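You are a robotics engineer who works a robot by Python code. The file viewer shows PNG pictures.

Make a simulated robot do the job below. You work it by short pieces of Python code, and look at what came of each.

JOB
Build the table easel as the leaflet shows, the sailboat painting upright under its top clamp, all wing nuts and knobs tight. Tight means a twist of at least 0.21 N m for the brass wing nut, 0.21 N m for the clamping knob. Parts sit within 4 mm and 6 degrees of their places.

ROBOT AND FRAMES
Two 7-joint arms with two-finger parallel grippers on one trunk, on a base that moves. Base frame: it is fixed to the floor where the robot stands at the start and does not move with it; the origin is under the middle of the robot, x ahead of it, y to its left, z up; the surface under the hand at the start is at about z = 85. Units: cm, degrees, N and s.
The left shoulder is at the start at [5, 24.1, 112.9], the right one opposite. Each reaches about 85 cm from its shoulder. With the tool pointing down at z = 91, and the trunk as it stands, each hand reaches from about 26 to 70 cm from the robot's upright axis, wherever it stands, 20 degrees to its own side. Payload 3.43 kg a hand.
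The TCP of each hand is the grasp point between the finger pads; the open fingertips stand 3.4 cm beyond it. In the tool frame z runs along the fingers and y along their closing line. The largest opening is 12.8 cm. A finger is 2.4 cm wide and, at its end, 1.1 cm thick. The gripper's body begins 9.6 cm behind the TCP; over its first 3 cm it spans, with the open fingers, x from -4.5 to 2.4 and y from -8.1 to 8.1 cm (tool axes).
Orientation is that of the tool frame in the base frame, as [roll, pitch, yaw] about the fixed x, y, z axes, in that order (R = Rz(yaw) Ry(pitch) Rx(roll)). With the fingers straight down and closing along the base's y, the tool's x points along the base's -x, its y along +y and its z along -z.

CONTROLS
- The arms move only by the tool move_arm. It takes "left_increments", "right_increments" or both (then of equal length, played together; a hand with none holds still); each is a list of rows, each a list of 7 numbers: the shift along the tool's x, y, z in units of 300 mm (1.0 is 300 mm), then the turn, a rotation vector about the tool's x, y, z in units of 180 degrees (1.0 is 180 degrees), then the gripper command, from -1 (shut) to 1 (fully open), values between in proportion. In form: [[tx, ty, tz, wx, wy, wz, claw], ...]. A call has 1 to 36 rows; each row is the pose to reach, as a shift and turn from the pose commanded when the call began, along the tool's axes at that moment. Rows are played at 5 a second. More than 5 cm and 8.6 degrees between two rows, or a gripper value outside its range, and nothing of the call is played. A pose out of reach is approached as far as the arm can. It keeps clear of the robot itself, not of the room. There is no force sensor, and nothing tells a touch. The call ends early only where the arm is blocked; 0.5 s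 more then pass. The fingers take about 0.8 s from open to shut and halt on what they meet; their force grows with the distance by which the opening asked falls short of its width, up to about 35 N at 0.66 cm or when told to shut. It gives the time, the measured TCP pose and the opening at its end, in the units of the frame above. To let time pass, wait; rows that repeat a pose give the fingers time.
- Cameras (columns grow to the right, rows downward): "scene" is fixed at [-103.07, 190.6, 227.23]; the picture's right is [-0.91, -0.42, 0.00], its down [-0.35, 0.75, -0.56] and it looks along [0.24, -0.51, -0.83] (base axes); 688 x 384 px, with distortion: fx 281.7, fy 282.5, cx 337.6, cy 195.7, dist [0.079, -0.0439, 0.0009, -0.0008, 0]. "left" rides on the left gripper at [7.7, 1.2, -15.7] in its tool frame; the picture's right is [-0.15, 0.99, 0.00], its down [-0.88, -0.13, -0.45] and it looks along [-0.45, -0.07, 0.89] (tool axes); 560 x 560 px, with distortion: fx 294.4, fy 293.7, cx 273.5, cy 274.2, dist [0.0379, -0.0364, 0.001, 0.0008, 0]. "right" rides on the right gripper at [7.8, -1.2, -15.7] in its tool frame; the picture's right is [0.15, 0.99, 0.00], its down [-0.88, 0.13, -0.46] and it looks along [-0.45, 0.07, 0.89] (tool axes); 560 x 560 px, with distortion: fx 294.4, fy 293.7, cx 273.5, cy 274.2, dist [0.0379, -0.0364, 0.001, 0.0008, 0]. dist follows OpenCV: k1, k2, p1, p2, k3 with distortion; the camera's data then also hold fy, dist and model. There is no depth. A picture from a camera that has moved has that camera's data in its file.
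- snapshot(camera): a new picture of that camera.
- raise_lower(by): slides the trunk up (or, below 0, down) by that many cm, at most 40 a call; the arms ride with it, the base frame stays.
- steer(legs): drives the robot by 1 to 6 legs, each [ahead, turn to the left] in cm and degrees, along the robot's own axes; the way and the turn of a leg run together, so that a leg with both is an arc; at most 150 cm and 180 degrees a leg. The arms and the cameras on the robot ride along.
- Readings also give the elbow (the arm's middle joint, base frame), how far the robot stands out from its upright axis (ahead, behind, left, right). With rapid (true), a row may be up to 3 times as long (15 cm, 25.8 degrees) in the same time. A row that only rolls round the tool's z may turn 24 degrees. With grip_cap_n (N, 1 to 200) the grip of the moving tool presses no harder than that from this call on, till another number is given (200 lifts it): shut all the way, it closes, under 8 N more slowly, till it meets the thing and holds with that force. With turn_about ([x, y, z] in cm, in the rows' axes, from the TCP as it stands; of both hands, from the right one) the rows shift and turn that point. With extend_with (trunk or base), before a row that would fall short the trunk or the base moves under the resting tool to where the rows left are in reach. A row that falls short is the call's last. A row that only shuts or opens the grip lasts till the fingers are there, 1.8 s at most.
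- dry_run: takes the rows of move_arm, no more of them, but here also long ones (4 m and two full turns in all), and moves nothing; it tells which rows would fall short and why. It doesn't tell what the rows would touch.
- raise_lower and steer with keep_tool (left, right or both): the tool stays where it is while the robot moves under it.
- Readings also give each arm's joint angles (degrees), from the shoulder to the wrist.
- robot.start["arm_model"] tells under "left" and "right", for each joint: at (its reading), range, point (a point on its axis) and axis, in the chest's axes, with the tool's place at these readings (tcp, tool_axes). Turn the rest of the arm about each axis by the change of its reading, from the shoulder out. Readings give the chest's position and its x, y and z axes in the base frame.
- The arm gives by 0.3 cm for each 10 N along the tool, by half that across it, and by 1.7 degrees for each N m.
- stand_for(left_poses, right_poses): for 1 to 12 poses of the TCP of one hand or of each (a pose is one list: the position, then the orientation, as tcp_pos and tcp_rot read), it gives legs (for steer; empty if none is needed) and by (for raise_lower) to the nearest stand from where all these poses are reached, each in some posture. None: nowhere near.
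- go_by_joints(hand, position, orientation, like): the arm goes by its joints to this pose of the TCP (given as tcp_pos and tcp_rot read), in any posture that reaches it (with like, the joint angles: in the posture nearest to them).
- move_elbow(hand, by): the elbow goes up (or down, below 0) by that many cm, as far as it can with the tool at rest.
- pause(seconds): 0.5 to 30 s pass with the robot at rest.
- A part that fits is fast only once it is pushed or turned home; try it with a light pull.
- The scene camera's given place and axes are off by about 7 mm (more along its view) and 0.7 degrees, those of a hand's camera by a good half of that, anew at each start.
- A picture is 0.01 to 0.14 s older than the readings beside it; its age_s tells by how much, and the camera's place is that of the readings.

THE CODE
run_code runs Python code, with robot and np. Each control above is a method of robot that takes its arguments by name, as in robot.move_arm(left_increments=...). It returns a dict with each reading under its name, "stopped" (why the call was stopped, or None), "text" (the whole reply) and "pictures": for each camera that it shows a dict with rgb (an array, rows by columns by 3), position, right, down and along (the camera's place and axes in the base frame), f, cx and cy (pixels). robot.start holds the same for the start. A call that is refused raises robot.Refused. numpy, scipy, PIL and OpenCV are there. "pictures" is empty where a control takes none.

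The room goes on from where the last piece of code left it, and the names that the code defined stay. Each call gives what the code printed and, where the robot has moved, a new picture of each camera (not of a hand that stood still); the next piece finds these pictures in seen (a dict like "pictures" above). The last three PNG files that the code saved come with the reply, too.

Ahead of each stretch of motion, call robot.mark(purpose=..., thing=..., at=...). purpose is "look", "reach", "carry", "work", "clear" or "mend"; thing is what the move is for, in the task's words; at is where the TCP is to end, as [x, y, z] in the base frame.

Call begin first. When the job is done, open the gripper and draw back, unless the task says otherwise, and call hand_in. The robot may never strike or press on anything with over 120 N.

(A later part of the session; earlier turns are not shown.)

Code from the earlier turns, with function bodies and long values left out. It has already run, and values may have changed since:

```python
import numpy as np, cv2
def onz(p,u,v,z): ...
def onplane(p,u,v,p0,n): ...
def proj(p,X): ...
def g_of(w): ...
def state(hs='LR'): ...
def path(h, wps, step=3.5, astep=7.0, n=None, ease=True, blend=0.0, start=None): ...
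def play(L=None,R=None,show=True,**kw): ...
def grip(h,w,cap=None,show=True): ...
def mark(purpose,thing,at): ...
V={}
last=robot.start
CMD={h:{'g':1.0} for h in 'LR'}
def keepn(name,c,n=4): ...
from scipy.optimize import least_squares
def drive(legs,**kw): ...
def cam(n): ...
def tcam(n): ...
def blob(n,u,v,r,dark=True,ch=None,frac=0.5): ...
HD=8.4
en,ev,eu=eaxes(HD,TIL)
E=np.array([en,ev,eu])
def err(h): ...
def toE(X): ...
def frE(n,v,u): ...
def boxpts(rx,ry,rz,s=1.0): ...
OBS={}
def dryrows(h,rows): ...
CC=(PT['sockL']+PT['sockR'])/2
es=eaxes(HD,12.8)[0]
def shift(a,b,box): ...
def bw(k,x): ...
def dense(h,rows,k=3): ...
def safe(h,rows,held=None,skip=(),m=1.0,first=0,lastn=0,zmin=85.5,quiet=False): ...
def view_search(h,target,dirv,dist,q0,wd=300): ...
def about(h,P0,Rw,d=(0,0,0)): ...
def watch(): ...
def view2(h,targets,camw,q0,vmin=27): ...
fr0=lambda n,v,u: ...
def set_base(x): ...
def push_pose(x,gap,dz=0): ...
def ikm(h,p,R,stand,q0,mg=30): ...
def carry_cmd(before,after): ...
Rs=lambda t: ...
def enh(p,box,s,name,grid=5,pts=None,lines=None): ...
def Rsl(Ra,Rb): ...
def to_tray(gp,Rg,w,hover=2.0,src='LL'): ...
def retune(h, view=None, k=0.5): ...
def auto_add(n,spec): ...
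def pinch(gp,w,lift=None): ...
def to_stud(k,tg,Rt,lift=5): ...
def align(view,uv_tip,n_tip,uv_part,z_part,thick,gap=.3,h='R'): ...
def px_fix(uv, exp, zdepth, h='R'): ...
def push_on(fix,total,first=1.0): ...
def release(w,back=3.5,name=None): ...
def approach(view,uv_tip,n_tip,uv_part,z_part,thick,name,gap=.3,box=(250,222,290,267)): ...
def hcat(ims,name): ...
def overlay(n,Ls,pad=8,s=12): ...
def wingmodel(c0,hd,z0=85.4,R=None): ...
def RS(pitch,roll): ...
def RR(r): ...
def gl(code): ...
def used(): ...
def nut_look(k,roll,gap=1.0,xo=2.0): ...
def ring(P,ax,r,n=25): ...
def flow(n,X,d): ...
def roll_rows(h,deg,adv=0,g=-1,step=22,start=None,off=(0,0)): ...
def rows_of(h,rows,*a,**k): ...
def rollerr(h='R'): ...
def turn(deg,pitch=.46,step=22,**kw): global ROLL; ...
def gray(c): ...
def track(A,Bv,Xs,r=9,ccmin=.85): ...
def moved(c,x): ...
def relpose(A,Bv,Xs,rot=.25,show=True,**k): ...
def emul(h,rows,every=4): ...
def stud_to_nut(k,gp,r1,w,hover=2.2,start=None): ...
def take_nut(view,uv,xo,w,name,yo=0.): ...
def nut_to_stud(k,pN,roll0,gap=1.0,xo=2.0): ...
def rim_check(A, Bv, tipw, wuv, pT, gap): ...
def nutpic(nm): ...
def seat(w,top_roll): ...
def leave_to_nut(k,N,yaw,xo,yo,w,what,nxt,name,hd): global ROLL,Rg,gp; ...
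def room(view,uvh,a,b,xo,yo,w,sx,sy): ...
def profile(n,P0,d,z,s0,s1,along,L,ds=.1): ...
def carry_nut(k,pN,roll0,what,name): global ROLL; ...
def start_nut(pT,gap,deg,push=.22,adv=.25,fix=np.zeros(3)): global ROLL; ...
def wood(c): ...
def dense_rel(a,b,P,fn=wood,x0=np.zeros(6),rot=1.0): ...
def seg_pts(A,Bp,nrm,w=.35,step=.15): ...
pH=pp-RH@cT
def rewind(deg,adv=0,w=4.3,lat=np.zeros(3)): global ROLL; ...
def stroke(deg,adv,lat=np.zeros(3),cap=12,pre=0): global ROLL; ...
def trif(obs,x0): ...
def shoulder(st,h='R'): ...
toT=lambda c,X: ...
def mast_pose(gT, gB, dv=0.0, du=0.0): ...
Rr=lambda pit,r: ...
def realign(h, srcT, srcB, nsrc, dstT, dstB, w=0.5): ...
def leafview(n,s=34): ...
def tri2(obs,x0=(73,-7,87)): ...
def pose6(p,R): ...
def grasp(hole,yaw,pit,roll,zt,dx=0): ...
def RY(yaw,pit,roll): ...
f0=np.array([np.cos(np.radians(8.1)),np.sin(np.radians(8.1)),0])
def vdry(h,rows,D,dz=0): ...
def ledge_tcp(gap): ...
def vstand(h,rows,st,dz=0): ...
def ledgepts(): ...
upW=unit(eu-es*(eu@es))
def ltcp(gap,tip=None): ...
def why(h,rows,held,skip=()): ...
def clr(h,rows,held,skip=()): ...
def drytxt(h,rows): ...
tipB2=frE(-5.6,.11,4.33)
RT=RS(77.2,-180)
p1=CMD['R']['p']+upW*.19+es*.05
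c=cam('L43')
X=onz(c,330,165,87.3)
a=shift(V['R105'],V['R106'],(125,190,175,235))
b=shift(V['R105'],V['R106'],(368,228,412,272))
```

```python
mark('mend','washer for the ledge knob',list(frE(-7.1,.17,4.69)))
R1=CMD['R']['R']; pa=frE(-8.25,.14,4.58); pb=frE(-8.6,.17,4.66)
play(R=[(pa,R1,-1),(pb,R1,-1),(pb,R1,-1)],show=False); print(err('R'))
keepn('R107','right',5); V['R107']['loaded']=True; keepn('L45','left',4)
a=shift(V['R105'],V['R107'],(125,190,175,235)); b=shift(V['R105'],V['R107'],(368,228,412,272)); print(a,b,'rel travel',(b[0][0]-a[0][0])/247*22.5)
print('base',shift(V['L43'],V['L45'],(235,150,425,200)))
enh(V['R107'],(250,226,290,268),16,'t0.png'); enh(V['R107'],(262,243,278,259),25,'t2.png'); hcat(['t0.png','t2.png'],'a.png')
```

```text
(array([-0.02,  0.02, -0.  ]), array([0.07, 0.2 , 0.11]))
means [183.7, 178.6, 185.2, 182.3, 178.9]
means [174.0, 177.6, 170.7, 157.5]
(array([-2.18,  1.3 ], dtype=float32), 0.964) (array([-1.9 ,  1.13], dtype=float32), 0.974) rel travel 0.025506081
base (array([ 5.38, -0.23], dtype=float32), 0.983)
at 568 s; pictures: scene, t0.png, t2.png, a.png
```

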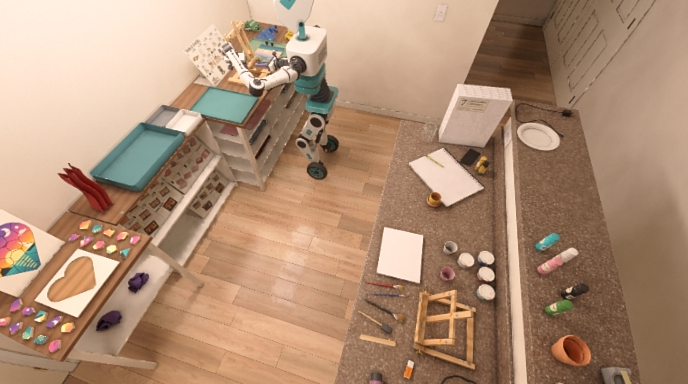

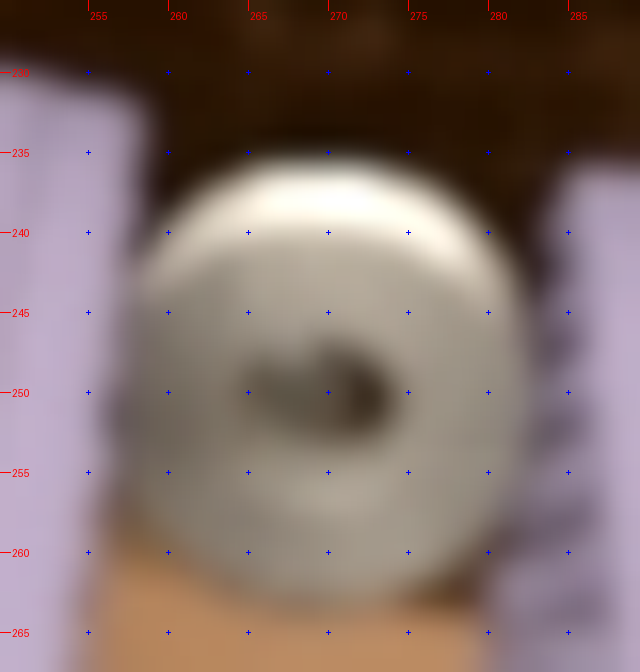

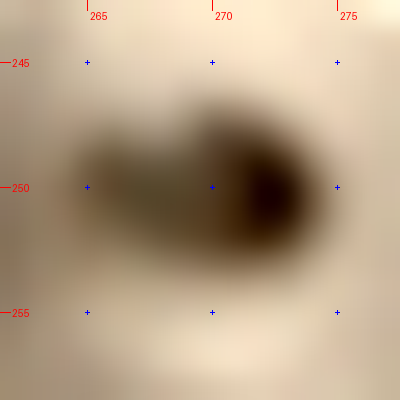

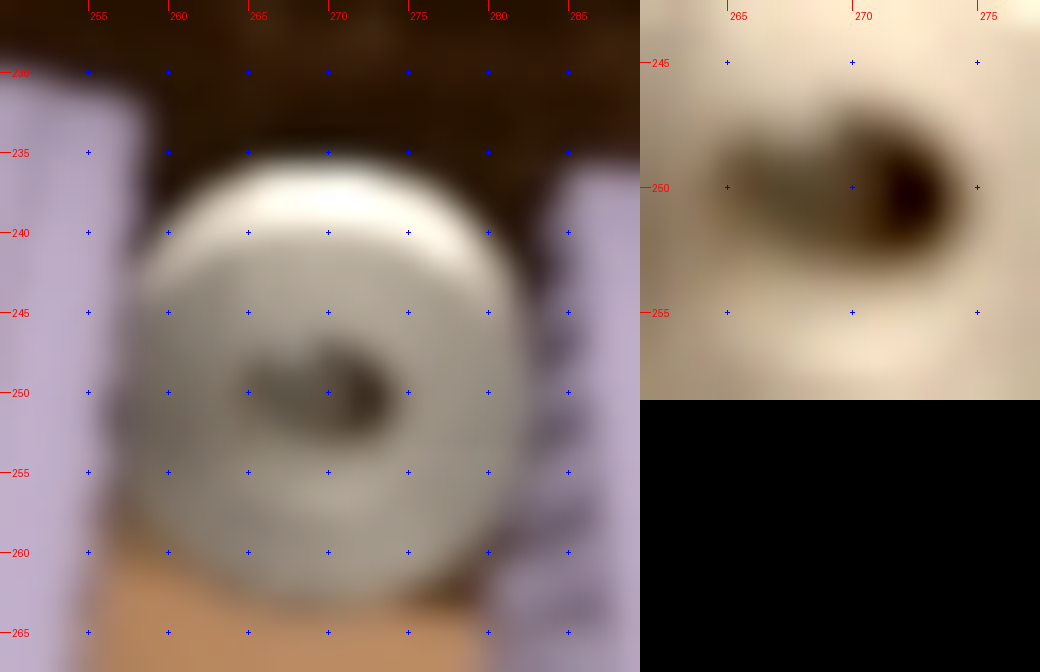

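```python
fix=px_fix((267.4,249.7),(269.4,248.0),3.6); fix=fix-es*(fix@es); print(E@fix)
p1=CMD['R']['p']+fix; R1=CMD['R']['R']
mark('carry','washer for the ledge knob',list(p1+es*1.6))
play(R=[(p1,R1,-1),(p1,R1,-1),(p1+es*.12,R1,-1),(p1+es*.26,R1,-1),(p1+es*.4,R1,-1)],show=False); print(err('R'))
keepn('R108','right',5); V['R108']['loaded']=True
a=shift(V['R105'],V['R108'],(125,190,175,235)); b=shift(V['R105'],V['R108'],(368,228,412,272)); print(a,b,'rel travel',(b[0][0]-a[0][0])/247*22.5)
enh(V['R108'],(250,226,290,268),16,'t0.png'); enh(V['R108'],(262,243,278,259),25,'t2.png'); hcat(['t0.png','t2.png'],'a.png')
```

```text
[-0.    0.12 -0.15]
(array([ 0.11,  0.02, -0.08]), array([0.07, 0.2 , 0.11]))
means [186.4, 169.5, 174.7, 172.2, 188.0]
(array([-1.54, -0.07], dtype=float32), 0.988) (array([3.28, 0.4 ], dtype=float32), 0.936) rel travel 0.43906882
at 570 s; pictures: scene, right, t0.png, t2.png, a.png
```

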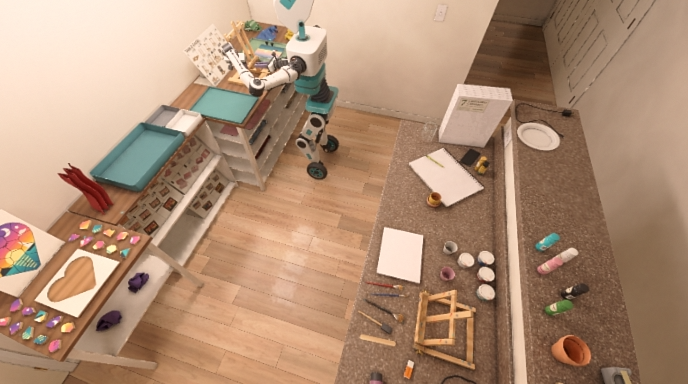

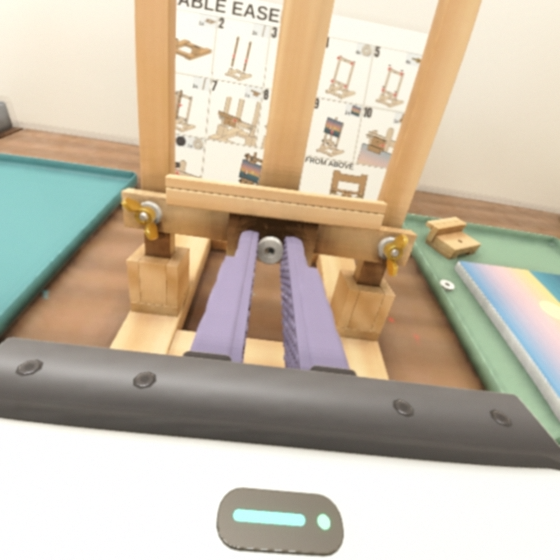

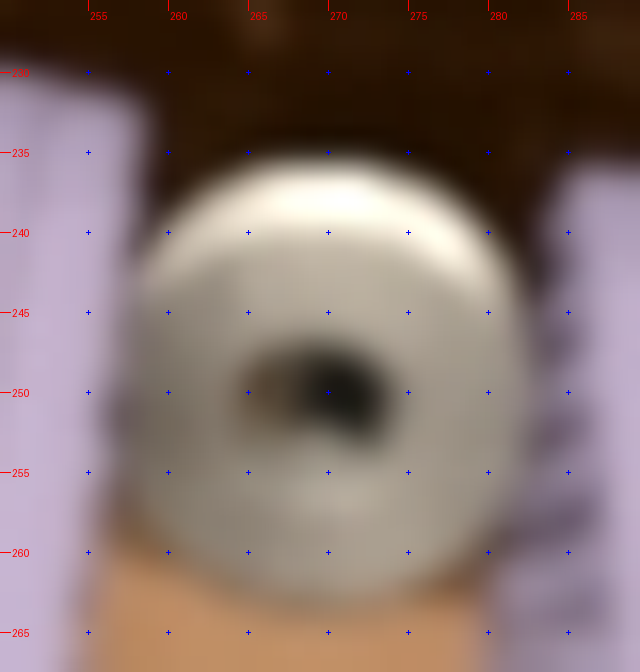

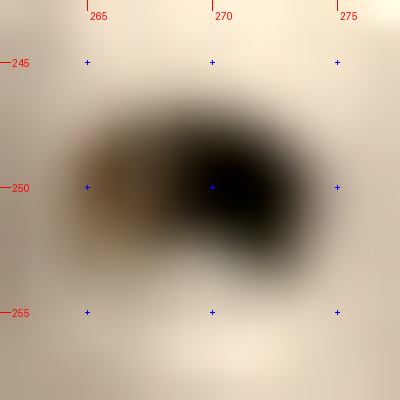

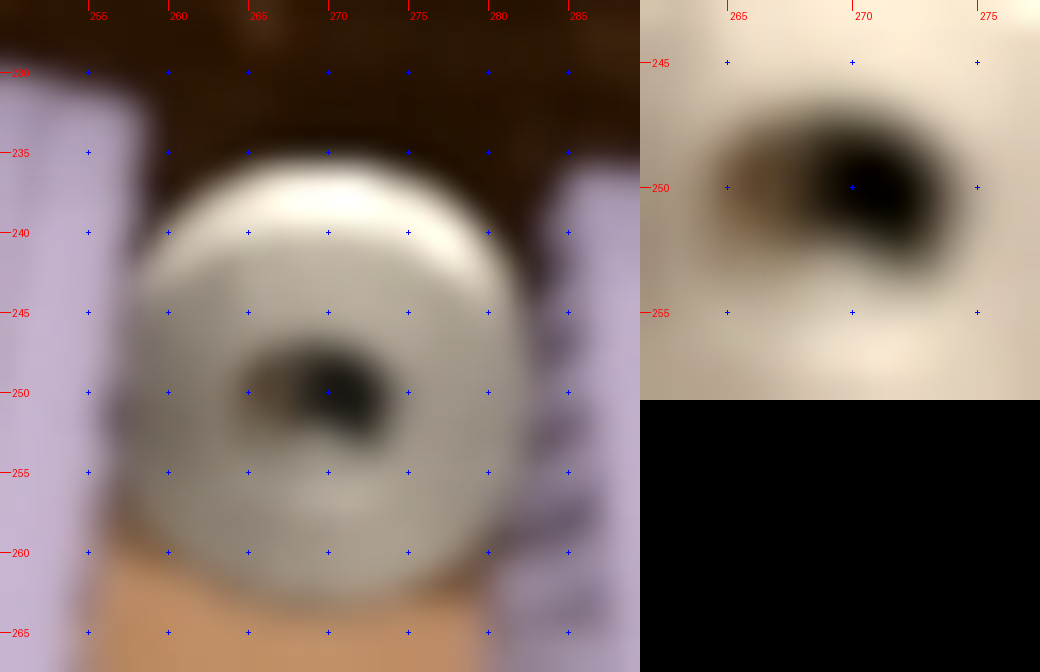

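```python
p1=CMD['R']['p'].copy(); R1=CMD['R']['R']; fx=upW*.05-ev*.03
play(R=[(p1+es*s+fx*min(1,s*2),R1,-1) for s in (.2,.45,.7,.95,1.15)],show=False); print(err('R'))
keepn('R109','right',5); V['R109']['loaded']=True; keepn('L46','left',4)
print('base',shift(V['L45'],V['L46'],(235,150,425,200)))
enh(V['R109'],(250,226,290,272),16,'t0.png'); enh(V['R109'],(120,200,160,240),12,'t1.png'); enh(V['R109'],(380,238,420,278),12,'t2.png'); hcat(['t0.png','t1.png','t2.png'],'a.png')
```

```text
(array([ 0.04, -0.  , -0.12]), array([ 0.04,  0.2 , -0.09]))
means [178.9, 179.3, 176.9, 182.3, 172.8]
means [155.0, 150.8, 181.1, 163.1]
base (array([ 0.13, -0.16], dtype=float32), 0.994)
at 571 s; pictures: scene, right, t1.png, t2.png, a.png
```

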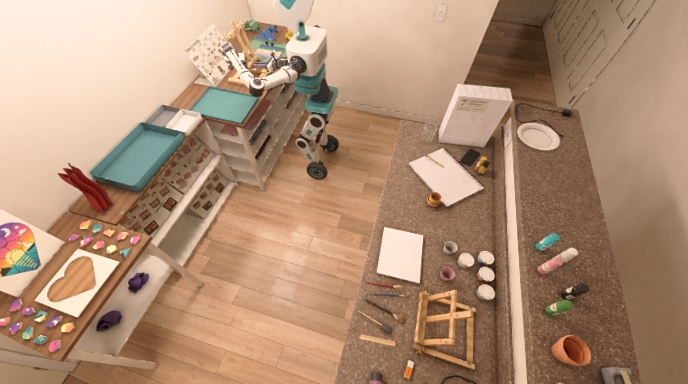

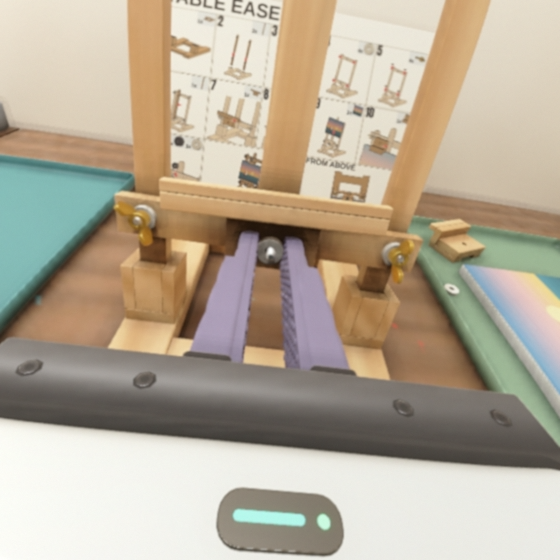

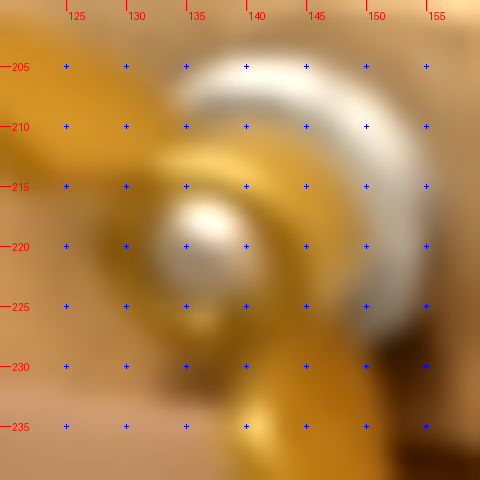

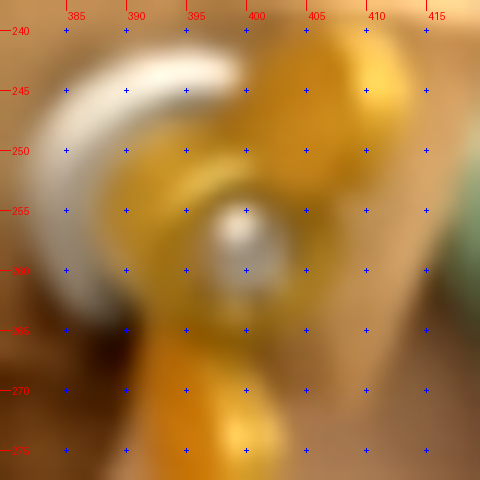

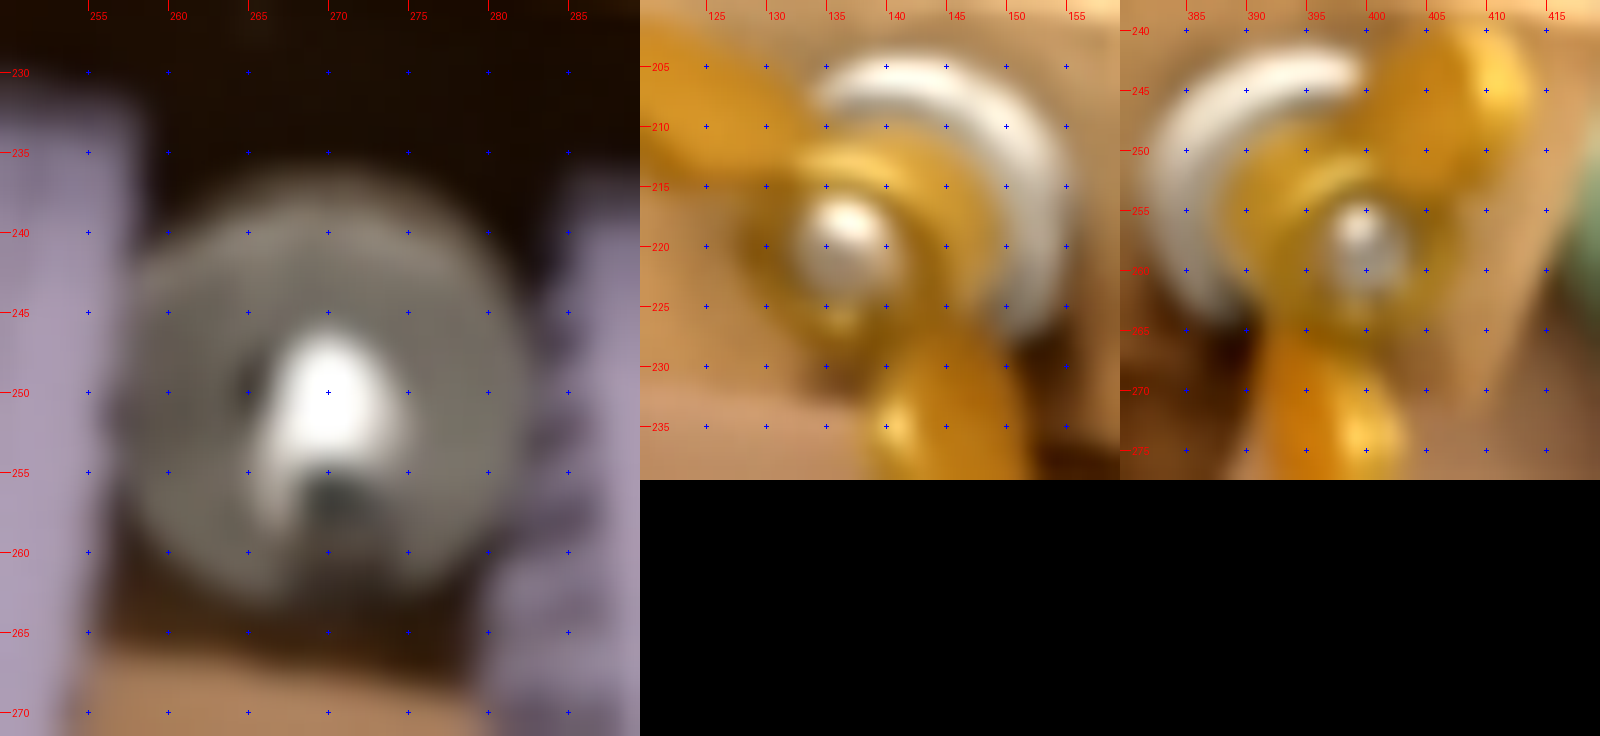

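```python
mark('clear','washer for the ledge knob',list(CMD['R']['p']-es*4))
release(2.6,back=4.0,name='R110'); print(err('R'))
enh(V['R110'],(245,205,295,255),16,'t0.png'); enh(V['R110'],(140,190,176,226),12,'t1.png'); enh(V['R110'],(364,223,400,259),12,'t2.png'); hcat(['t0.png','t1.png','t2.png'],'a.png')
```

```text
means [177.8, 172.0, 174.4]
(array([ 0.1 , -0.08, -0.1 ]), array([0.07, 0.3 , 0.01]))
at 573 s; pictures: scene, right, t1.png, t2.png, a.png
```

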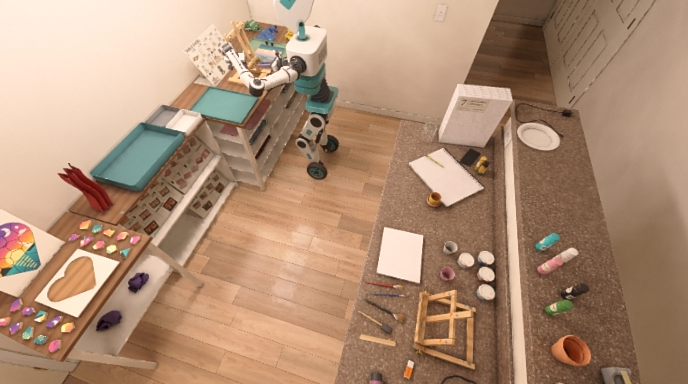

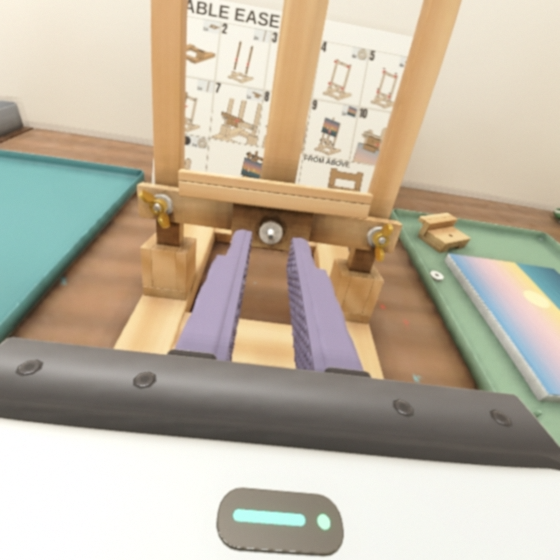

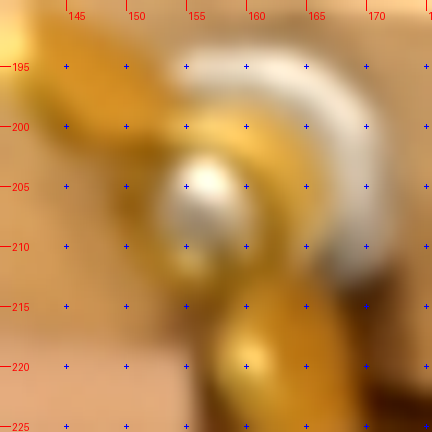

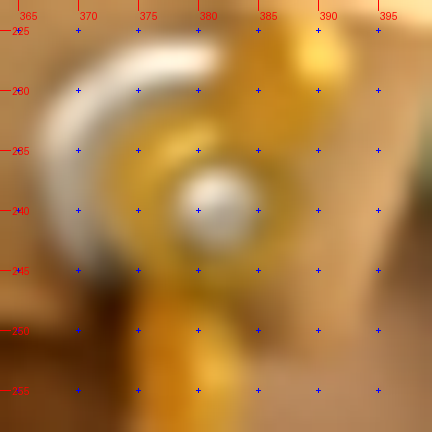

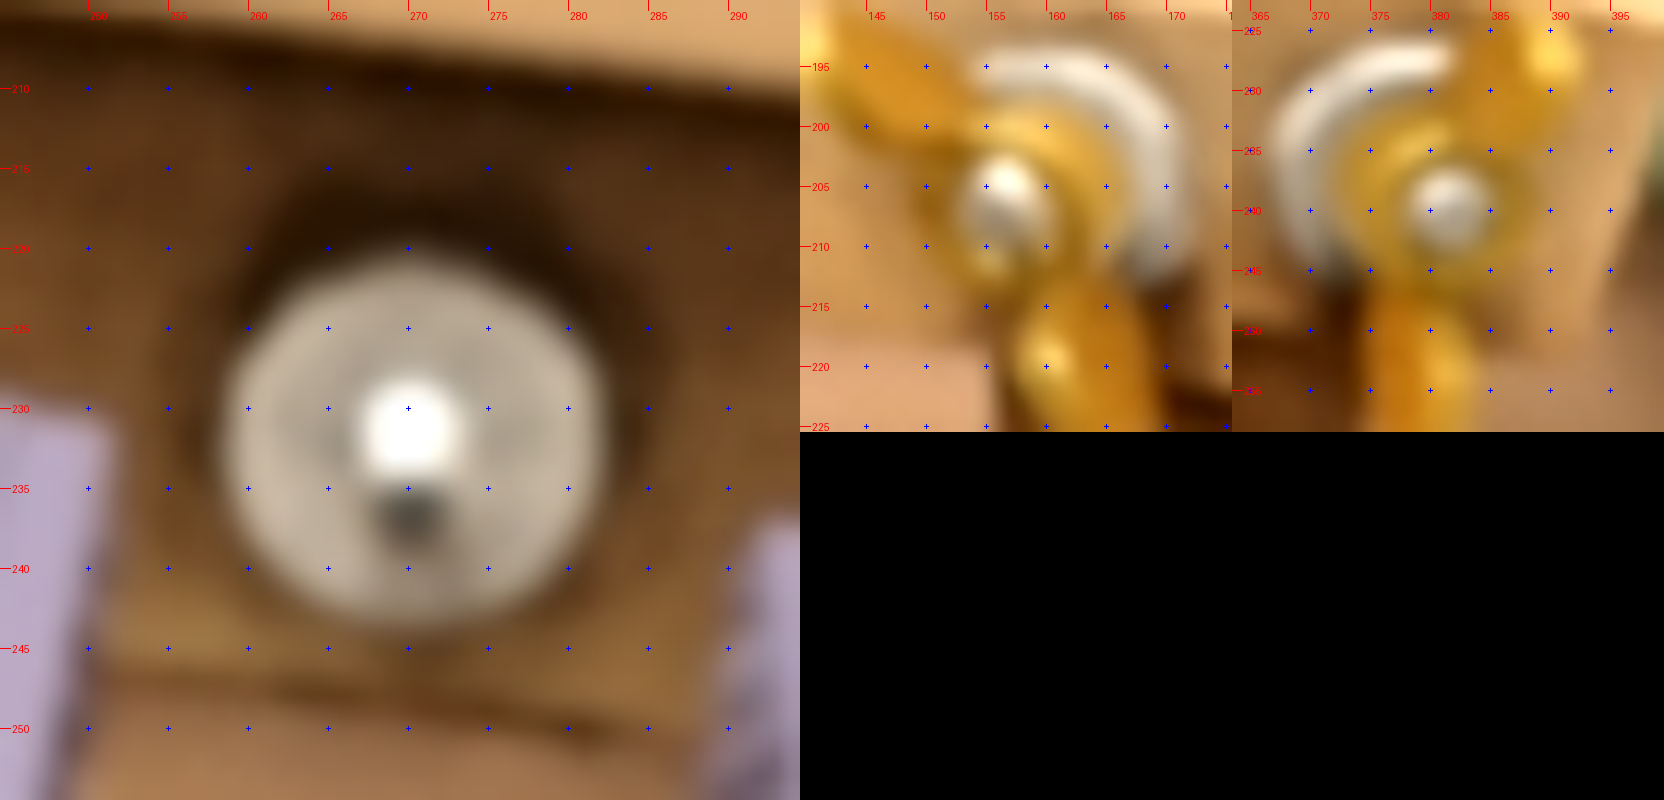

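```python
c3=cam('R103'); c10=cam('R110')
A3=[onplane(c3,*uv,frE(-3.5,0,0),en) for uv in [(155.3,208),(381.5,241)]]
a=shift(V['R103'],V['R110'],(135,185,180,228)); b=shift(V['R103'],V['R110'],(360,220,400,262)); print(a,b)
uvA=np.array([155.3,208])+a[0]; uvB=np.array([381.5,241])+b[0]
f=lambda x:np.r_[proj(c10,[A3[0]+[x[0],x[1],x[2]]])[0]-uvA,proj(c10,[A3[1]+[x[0],x[1],x[2]]])[0]-uvB,x[2]*10]
s=least_squares(f,[.7,0,0]); print(s.x,s.fun.round(2))
dE=np.array([s.x[0],s.x[1],0]); print(proj(tcam('R110'),[[0,0,6.02]]))
CC=CC+dE; OBS={k:(a_+dE,b_+dE,r_) for k,(a_,b_,r_) in OBS.items()}; tipB2=tipB2+dE; pH=pH+dE
print(toE(onplane(c10,270,236.4,frE(-5.62,0,0),en)), toE(c10['tp']+c10['tR']@[0,0,6.02]))
K1=np.array([61.41,-20.35,87.45]); pK=np.array([K1[0],K1[1],90.0]); RK=RY(-42,0,-140); gk=g_of(3.7)
p0=CMD['R']['p'].copy()
def toK(hover=3.2):
    return path('R',[(p0-es*.3+[0,-6,1.5],RY(HD-9,72,-172),gk),(np.array((45,4,101.)),RY(HD-17,55,-158),gk),(np.array((56,-10,97.)),RY(-25,25,-146),gk),(pK+[0,0,hover],RK,gk)],blend=3,step=3.6)
rows=toK()+[(pK+[0,0,1.5],RK,gk),(pK,RK,gk)]
for D in (0,1,1.5,2,2.5,3): print(D,vdry('R',[(CMD['R']['p']+f0*D,CMD['R']['R'],gk)][:0]+rows,D))
```

```text
(array([ 1.12, -0.1 ], dtype=float32), 0.981) (array([ 0.09, -0.54], dtype=float32), 0.981)
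[ 0.78  0.2  -0.  ] [-0.   -0.15  0.01  0.13 -0.05]
[[269.55 236.94]]
[-5.62  0.01  4.23] [-5.71  0.04  4.22]
0 ok
1 ok
1.5 ok
2 right hand would fall short: row 6 (row 6: joint 4 at its end (1 is at the shoulder); short by 3.1 cm and 5.0 degrees; another posture of the arm reaches the last pose; w
2.5 right hand would fall short: row 5, 6, 7 (row 5: joint 4 at its end (1 is at the shoulder); short by 1.0 cm and 1.0 degrees; another posture of the arm reaches the last p
3 right hand would fall short: row 5, 6, 7, 8 (row 5: joint 4 at its end (1 is at the shoulder); short by 1.8 cm and 3.0 degrees; another posture of the arm reaches the las
at 573 s; pictures: scene
```

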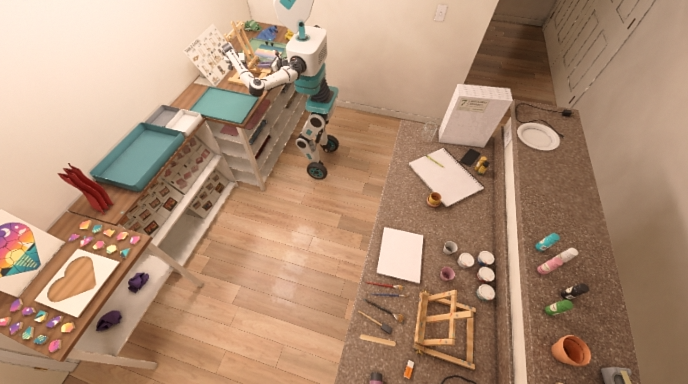

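```python
emul('R',rows,3)
print(robot.dry_run(right_increments=rows_of('R',rows))['text'])
for dx in (.3,.6,1,1.5,2): print(dx,vdry('R',rows[-6:],-dx)[:150])
```

```text
[38.1 24.6 99.3] [  25.   10.  -70.  130.  -45.  -97. -122.] 0.0 elbow [17. -4. 89.]
[ 40.2  15.8 100.4] [  22.   13.  -54.  139.  -37. -106. -122.] 0.0 elbow [16. -5. 89.]
[ 44.1   7.  100.5] [  21.   16.  -30.  141.  -17. -109. -123.] 0.0 elbow [17. -8. 90.]
[49.  -0.9 99.5] [  28.   15.  -10.  128.   -4. -115. -125.] 0.0 elbow [20. -7. 91.]
[54.  -7.7 97.6] [  41.   -0.   13.  106.  -20. -115. -142.] 0.0 elbow [25.  1. 95.]
[ 58.1 -14.1  95.5] [  56.    6.   23.   76.  -22. -114. -135.] 0.0 elbow [ 30.  -2. 101.]
[ 61.  -19.6  93.5] [  76.   19.   27.   30.  -23. -103. -122.] 0.0 elbow [ 33.  -9. 111.]
[ 61.4 -20.4  90. ] [  83.   24.   27.    8.  -24.  -90. -117.] 0.11 elbow [ 33. -11. 115.]
every row is in reach
0.3 right hand would fall short: row 5, 6 (row 5: the arm is stretched; short by 0.9 cm and 0.0 degrees; no clear posture reaches the last pose from here;
0.6 right hand would fall short: row 4, 5, 6 (row 4: the arm is stretched; short by 0.5 cm and 1.0 degrees; no clear posture reaches the last pose from he
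1 right hand would fall short: row 4, 5, 6 (row 4: the arm is stretched; short by 0.7 cm and 2.0 degrees; no clear posture reaches the last pose from he
1.5 right hand would fall short: row 4, 5, 6 (row 4: the arm is stretched; short by 0.9 cm and 2.0 degrees; no clear posture reaches the last pose from he
2 right hand would fall short: row 3, 4, 5, 6 (row 3: the arm is stretched; short by 0.4 cm and 1.0 degrees; no clear posture reaches the last pose from
at 573 s; pictures: scene
```

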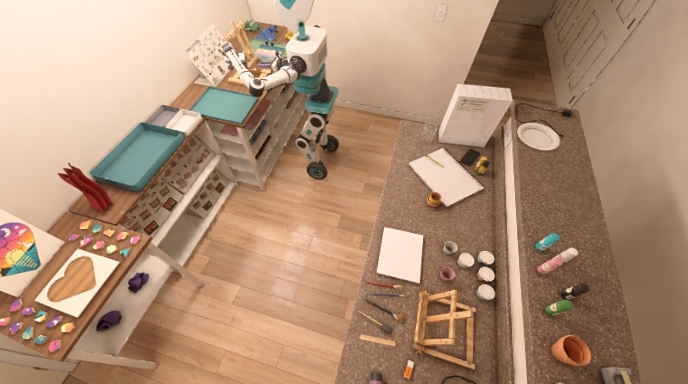

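```python
tipB2=frE(-5.62,.02,4.23)
for D in (0,1.5,2.2):
  for gap in (2.5,0,-1.1):
    p=tipB2-es*(4.6+gap)
    out=[]
    for r0,r1 in [(-180,-215),(-180,100),(-180,130),(-180,160)]:
        rows=path('R',[(p,RT,-1)],n=2)+roll_rows('R',r1-r0,start=(p,RT),step=23.5)
        t=vdry('R',rows,D); out.append('ok' if t=='ok' else t[28:90])
    print(D,gap,out)
```

```text
0 2.5 ['ok', 'ok', " row 16 (row 16: the arm would meet the robot's body; short by", " row 16, 17 (row 16: the arm would meet the robot's body; shor"]
0 0 ['ok', 'ok', " row 16 (row 16: the arm would meet the robot's body; short by", " row 16, 17 (row 16: the arm would meet the robot's body; shor"]
0 -1.1 ['ok', 'ok', " row 16 (row 16: the arm would meet the robot's body; short by", " row 16, 17 (row 16: the arm would meet the robot's body; shor"]
1.5 2.5 ['ok', 'ok', " row 16 (row 16: the arm would meet the robot's body; short by", " row 16, 17 (row 16: the arm would meet the robot's body; shor"]
1.5 0 ['ok', 'ok', " row 16 (row 16: the arm would meet the robot's body; short by", " row 16, 17 (row 16: the arm would meet the robot's body; shor"]
1.5 -1.1 ['ok', 'ok', " row 16 (row 16: the arm would meet the robot's body; short by", " row 16, 17 (row 16: the arm would meet the robot's body; shor"]
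2.2 2.5 ['ok', 'ok', " row 16 (row 16: the arm would meet the robot's body; short by", " row 16, 17 (row 16: the arm would meet the robot's body; shor"]
2.2 0 ['ok', 'ok', " row 16 (row 16: the arm would meet the robot's body; short by", " row 16, 17 (row 16: the arm would meet the robot's body; shor"]
2.2 -1.1 ['ok', 'ok', " row 16 (row 16: the arm would meet the robot's body; short by", " row 16, 17 (row 16: the arm would meet the robot's body; shor"]
at 573 s; pictures: scene
```

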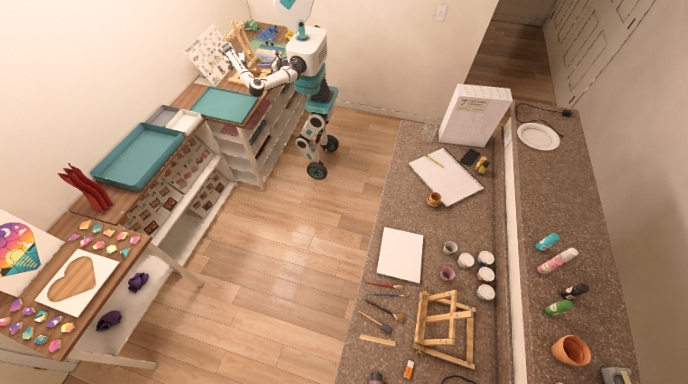

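```python
c=cam('R102'); P=np.array([onz(c,*uv,87.45) for uv in [(165.5,231.3),(178,233.5),(188,242),(192.5,253.5),(191,264),(184,271),(174,273.5),(162.5,271),(153,263.5),(147.5,254),(147.8,243),(154,234.5)]])
m=P.mean(0); ang=np.degrees(np.arctan2(P[:,1]-m[1],P[:,0]-m[0])); print(m,np.hypot(*(P-m)[:,:2].T).round(2),(ang%30).round(0))
a0=np.degrees(np.angle(np.mean(np.exp(1j*np.radians(ang*12)))))/12; print('vertex at',a0,'flat normal at',a0+15)
yv=RK[:,1]; print('closing dir',np.degrees(np.arctan2(yv[1],yv[0])))
cl=np.degrees(np.arctan2(yv[1],yv[0])); dy=((a0+15-cl+15)%30)-15; print(dy)
RK=RY(-42+dy,0,-140); ROLLK=-140
hov=pK+[0,0,2.6]-f0*1.5
rows=path('R',[(p0-es*.3+[0,-6,1.5],RY(HD-9,72,-172),gk),(np.array((45,4,101.)),RY(HD-17,55,-158),gk),(np.array((55,-10,97.)),RY(-25,25,-146),gk),(hov,RK,gk)],blend=3,step=3.6)
if safe('R',rows,m=1.2):
    mark('reach','clamping knob for the ledge',list(pK)); play(R=rows,show=False); state('R')
    if last['stopped'] is None:
        drive([[1.5,0]])
        keepn('R111','right',5); c=cam('R111'); uv=proj(c,[K1])[0]; print(uv)
        enh(V['R111'],(235,205,305,275),12,'a.png',pts=[uv])
```

```text
[ 61.42 -20.28  87.45] [1.4  1.43 1.4  1.37 1.39 1.39 1.38 1.37 1.34 1.36 1.38 1.41] [18. 19. 18. 16. 16. 17. 18. 18. 18. 19. 18. 19.]
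vertex at -12.167789373136976 flat normal at 2.8322106268630236
closing dir -172.0
-5.167789373136969
clearance 2.1 at shelf row 3 of 21, lowest 89.2 OK
R pos [ 59.88 -20.38  92.56] rot [179.8  -0.1 -87.1] w 3.7 | meas-cmd [-0.04  0.18 -0.04] [-0.11  0.19  0.07] 
   q [74.6, 18.7, 32.0, 31.2, -27.0, -103.6, -118.1] elbow [33.05, -8.48, 111.08]
t 577.6 stopped None base [-4.92, 21.05, 8.2] chest [-5.33, 21.18, 116.9]
L pos [ 36.81  51.1  112.07] rot [-179.7   35.   114.2] w 4.15 | meas-cmd [0. 0. 0.] [0. 0. 0.] 
   q [106.9, 69.0, -83.8, 104.7, 122.1, -80.7, -34.1] elbow [6.01, 75.49, 121.15]
R pos [ 61.36 -20.23  92.5 ] rot [179.8  -0.1 -87.1] w 3.7 | meas-cmd [0. 0. 0.] [0. 0. 0.] 
   q [74.7, 18.7, 31.9, 31.3, -27.0, -103.6, -118.1] elbow [34.46, -8.58, 111.0]
t 578.7 stopped None base [-4.01, 21.82, 8.1] chest [-3.73, 21.62, 116.99]
means [160.5, 152.8, 168.4, 157.2, 162.6]
[268.7  240.29]
at 579 s; pictures: scene, right, left, a.png
```

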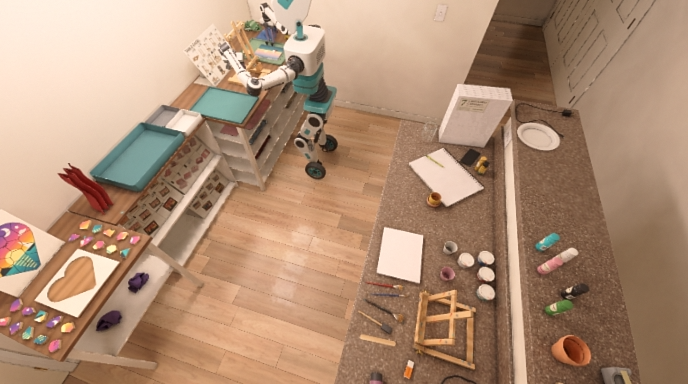

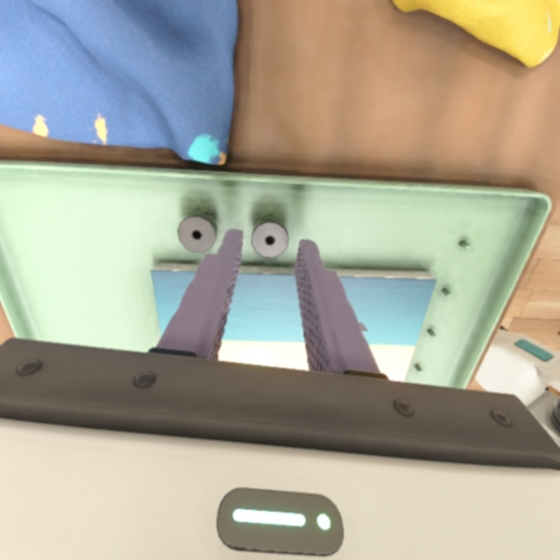

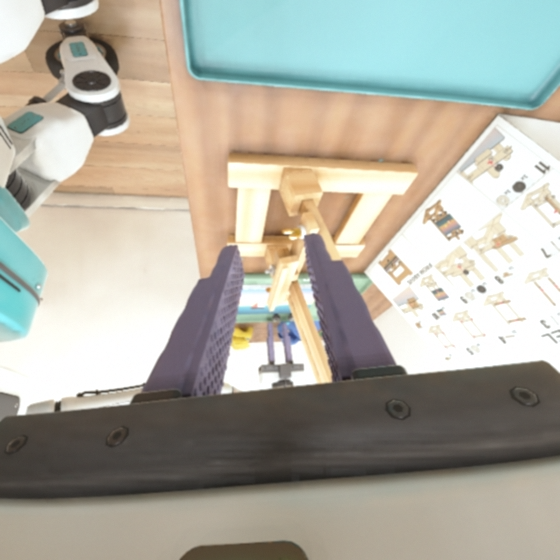

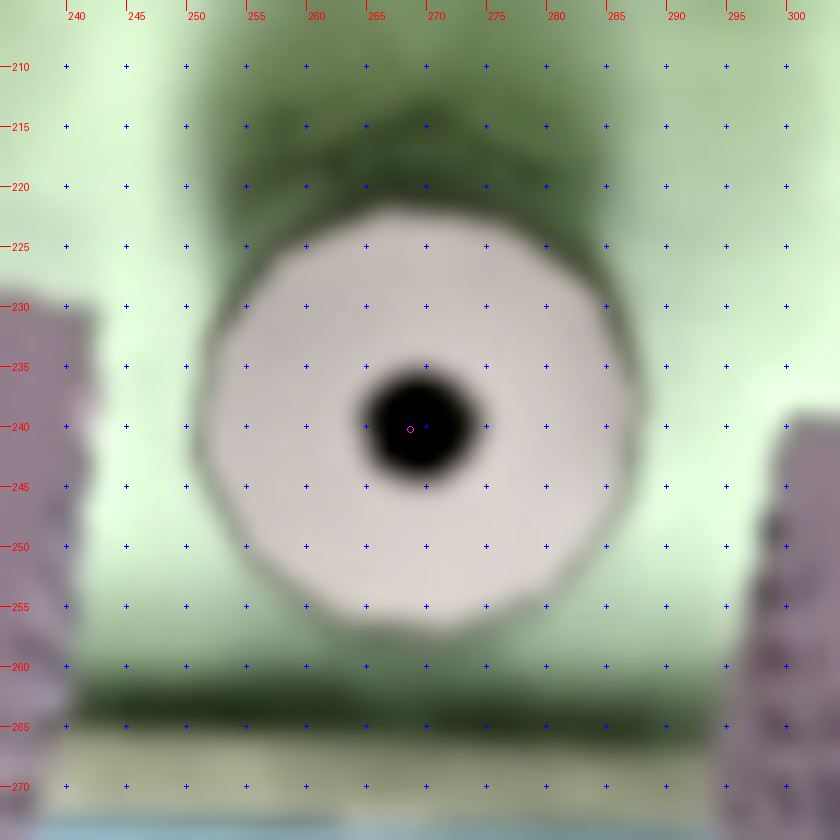

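```python
uv=blob('R111',269.4,239.9,7); print(uv)
X,e=tri2([('R101',np.array((184.7,237.6))),('R102',np.array((170.3,252.6))),('R111',np.array(uv))]); print(X,e)
c=cam('R111'); uv2=blob('R111',196.5,234.5,7); X2,e2=tri2([('R101',np.array((107.8,225.2))),('R102',np.array((79,238.6))),('R111',np.array(uv2))]); print('K2',X2,e2)
zk=87.45
d=onz(c,*uv,zk)-c['tp']; print(d); gp=np.array([CMD['R']['p'][0]+d[0],CMD['R']['p'][1]+d[1],CMD['R']['p'][2]+d[2]+2.15])
rows=path('R',[(gp+[0,0,1.],CMD['R']['R'],gk),(gp,CMD['R']['R'],gk)],n=4)
if abs(X[2]-zk)<.4 and dryrows('R',rows):
    play(R=rows,show=False); keepn('R112','right',3); t=tcam('R112'); uv=blob('R112',269.4,254,8); print(uv,onz(t,*uv,2.15)); print(err('R'))
    enh(V['R112'],(235,220,305,290),12,'a.png')
```

```text
(269.49, 240.01)
[ 61.37 -20.44  87.65] 0.22620508079955925
K2 [ 66.58 -19.8   87.66] 0.6560469644611402
[-0.   -0.12 -5.05]
means [144.9, 154.3, 167.6]
(268.65, 258.01) [-0.04 -0.01  2.15]
(array([-0.  , -0.07,  0.2 ]), array([ 0., -0., -0.]))
at 580 s; pictures: scene, right, a.png
```

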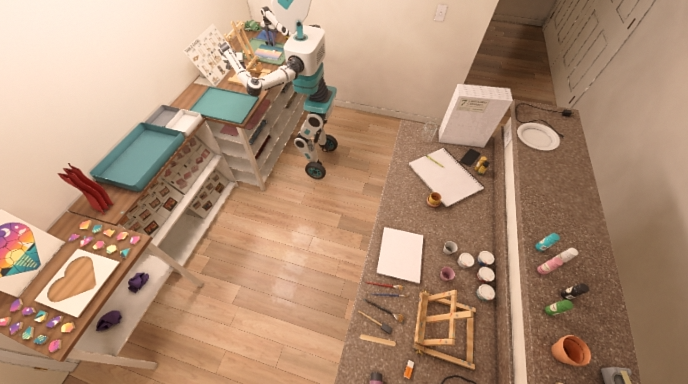

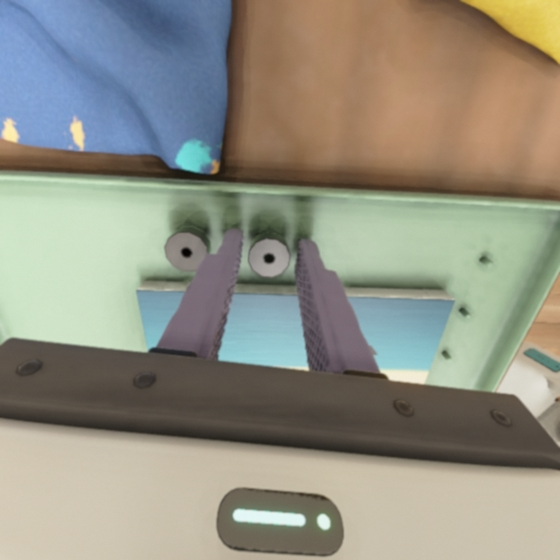

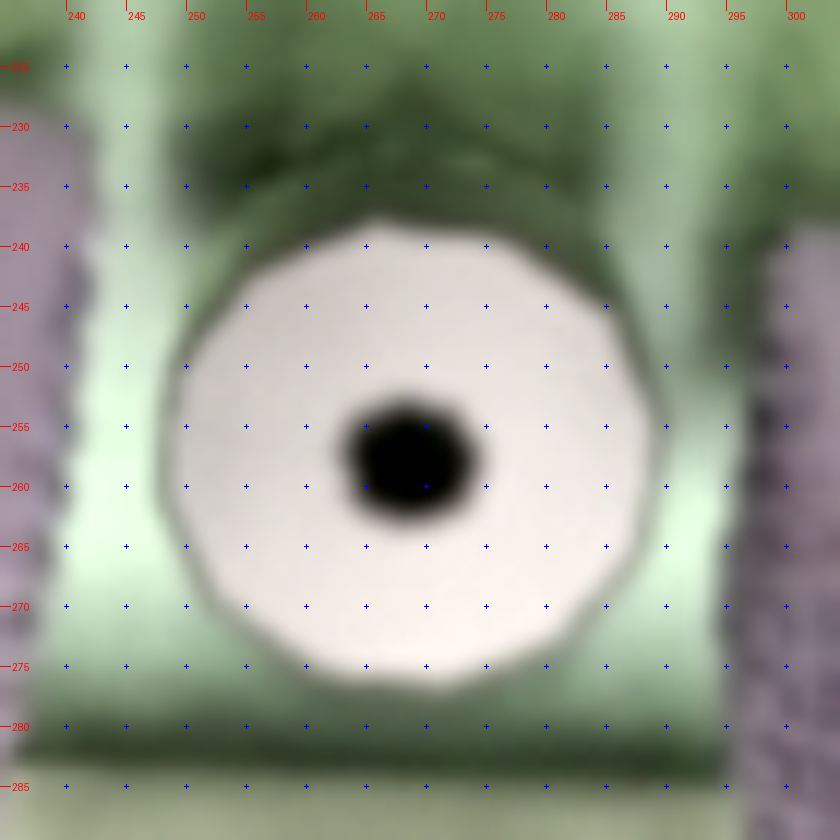

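```python
grip('R',0,show=False); print(last['right_gripper_width'])
keepn('R113','right',4); V['R113']['loaded']=True; t=tcam('R113'); uvk=blob('R113',268.7,258,8); pN=onz(t,*uvk,2.15)+[0,0,2.25]; print(uvk,pN)
p0=CMD['R']['p'].copy(); RK=CMD['R']['R'].copy(); tg=V['R110']['cp'].copy(); print(toE(tg))
KP=boxpts((-1.4,1.4),(-1.4,1.4),(2.15,4.4),.7)
best=None
for v2 in [(46,4,101.),(45,4,101.),(45,5,101.5),(47,5,101.5)]:
  for pit,dy in ((55,-17),(60,-12),(50,-20)):
    rows=path('R',[(p0+[-.2,0,3.2],RK,-1),(np.array((56,-10,97.5)),RY(-25,25,-146),-1),(np.array(v2),RY(HD+dy,pit,-158),-1),(tg-es*.6+[0,-6,1.2],RY(HD-9,72,-172),-1),(tg,RT,-1)],blend=2.0,step=3.6)
    r_=drytxt('R',rows); c_=clr('R',rows,KP); print(v2,pit,len(rows),round(c_,2),r_[:60])
    if r_=='ok' and (best is None or c_>best[0]+.05): best=(c_,rows)
```

```text
2.58
means [155.5, 150.6, 161.8, 148.9]
(269.28, 258.14) [-0.05  0.03  4.4 ]
[-11.84   0.19   4.43]
(46, 4, 101.0) 55 22 1.45 ok
(46, 4, 101.0) 60 23 1.45  row 15, 16, 17, 18 (row 15: joint 4 at its end (1 is at the
(46, 4, 101.0) 50 21 1.45 ok
(45, 4, 101.0) 55 21 1.45  row 14, 15 (row 14: joint 4 at its end (1 is at the shoulde
(45, 4, 101.0) 60 22 1.45  row 14, 15, 16, 17, 18 (row 14: joint 4 at its end (1 is at
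(45, 4, 101.0) 50 21 1.45 ok
(45, 5, 101.5) 55 21 1.45 ok
(45, 5, 101.5) 60 22 1.45  row 14, 15, 16, 17, 18 (row 14: joint 4 at its end (1 is at
(45, 5, 101.5) 50 21 1.45 ok
(47, 5, 101.5) 55 21 1.45 ok
(47, 5, 101.5) 60 22 1.45 ok
(47, 5, 101.5) 50 21 1.45 ok
at 581 s; pictures: scene, right
```

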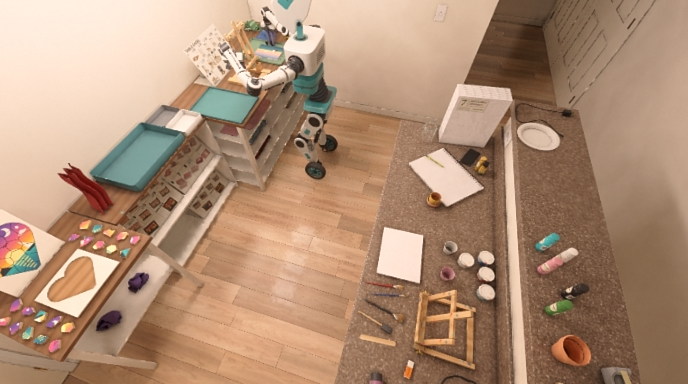

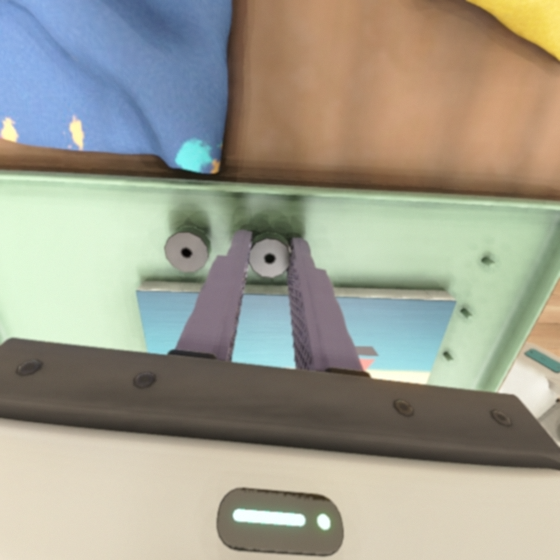

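```python
rows=path('R',[(p0+[-.2,0,3.2],RK,-1),(np.array((56,-10,97.5)),RY(-25,25,-146),-1),(np.array((47,5,101.5)),RY(HD-17,55,-158),-1),(tg-es*.6+[0,-6,1.2],RY(HD-9,72,-172),-1),(tg,RT,-1)],blend=2.0,step=3.6)
why('R',rows,KP)
if safe('R',rows,held=KP,m=1.2):
    mark('carry','clamping knob for the ledge',list(tg+es*1.6)); play(R=rows,show=False); ROLL=-180; state('R')
    keepn('R114','right',5); V['R114']['loaded']=True
    a=shift(V['R110'],V['R114'],(135,185,180,228)); b=shift(V['R110'],V['R114'],(360,220,400,262)); print(a,b,'rel travel',(b[0][0]-a[0][0])/226*24.6)
    enh(V['R114'],(240,210,300,282),12,'a.png'); keepn('L47','left',4)
```

```text
stlC (np.float64(1.4), 20, 'held', array([0. , 0. , 4.4]))
   nRL (np.float64(1.7), 15, 'held', array([-1.4, -1.4,  4.4]))
   shelf (np.float64(1.8), 17, 'held', array([ 1.4, -1.4,  4.4]))
   block (np.float64(3.0), 20, 'held', array([0. , 0. , 4.4]))
   stlR (np.float64(3.5), 15, 'held', array([-1.4, -1.4,  4.4]))
clearance 1.4 at stlC row 20 of 21, lowest 85.8 OK
R pos [38.2  25.91 98.9 ] rot [-179.9  -77.1    8.7] w 2.57 | meas-cmd [ 0.01 -0.09 -0.04] [ 0.01  0.1  -0.1 ] 
   q [18.1, 8.4, -68.9, 130.2, -50.3, -91.7, -127.0] elbow [15.5, -2.81, 87.8]
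t 585.4 stopped None base [-4.0, 21.82, 8.1] chest [-3.75, 21.62, 117.04]
means [178.6, 179.5, 176.3, 179.1, 186.8]
(array([-0.8 ,  0.12], dtype=float32), 0.99) (array([-1.42, -0.05], dtype=float32), 0.947) rel travel -0.067486726
means [158.6, 170.9, 154.5, 181.5]
at 585 s; pictures: scene, right, a.png
```

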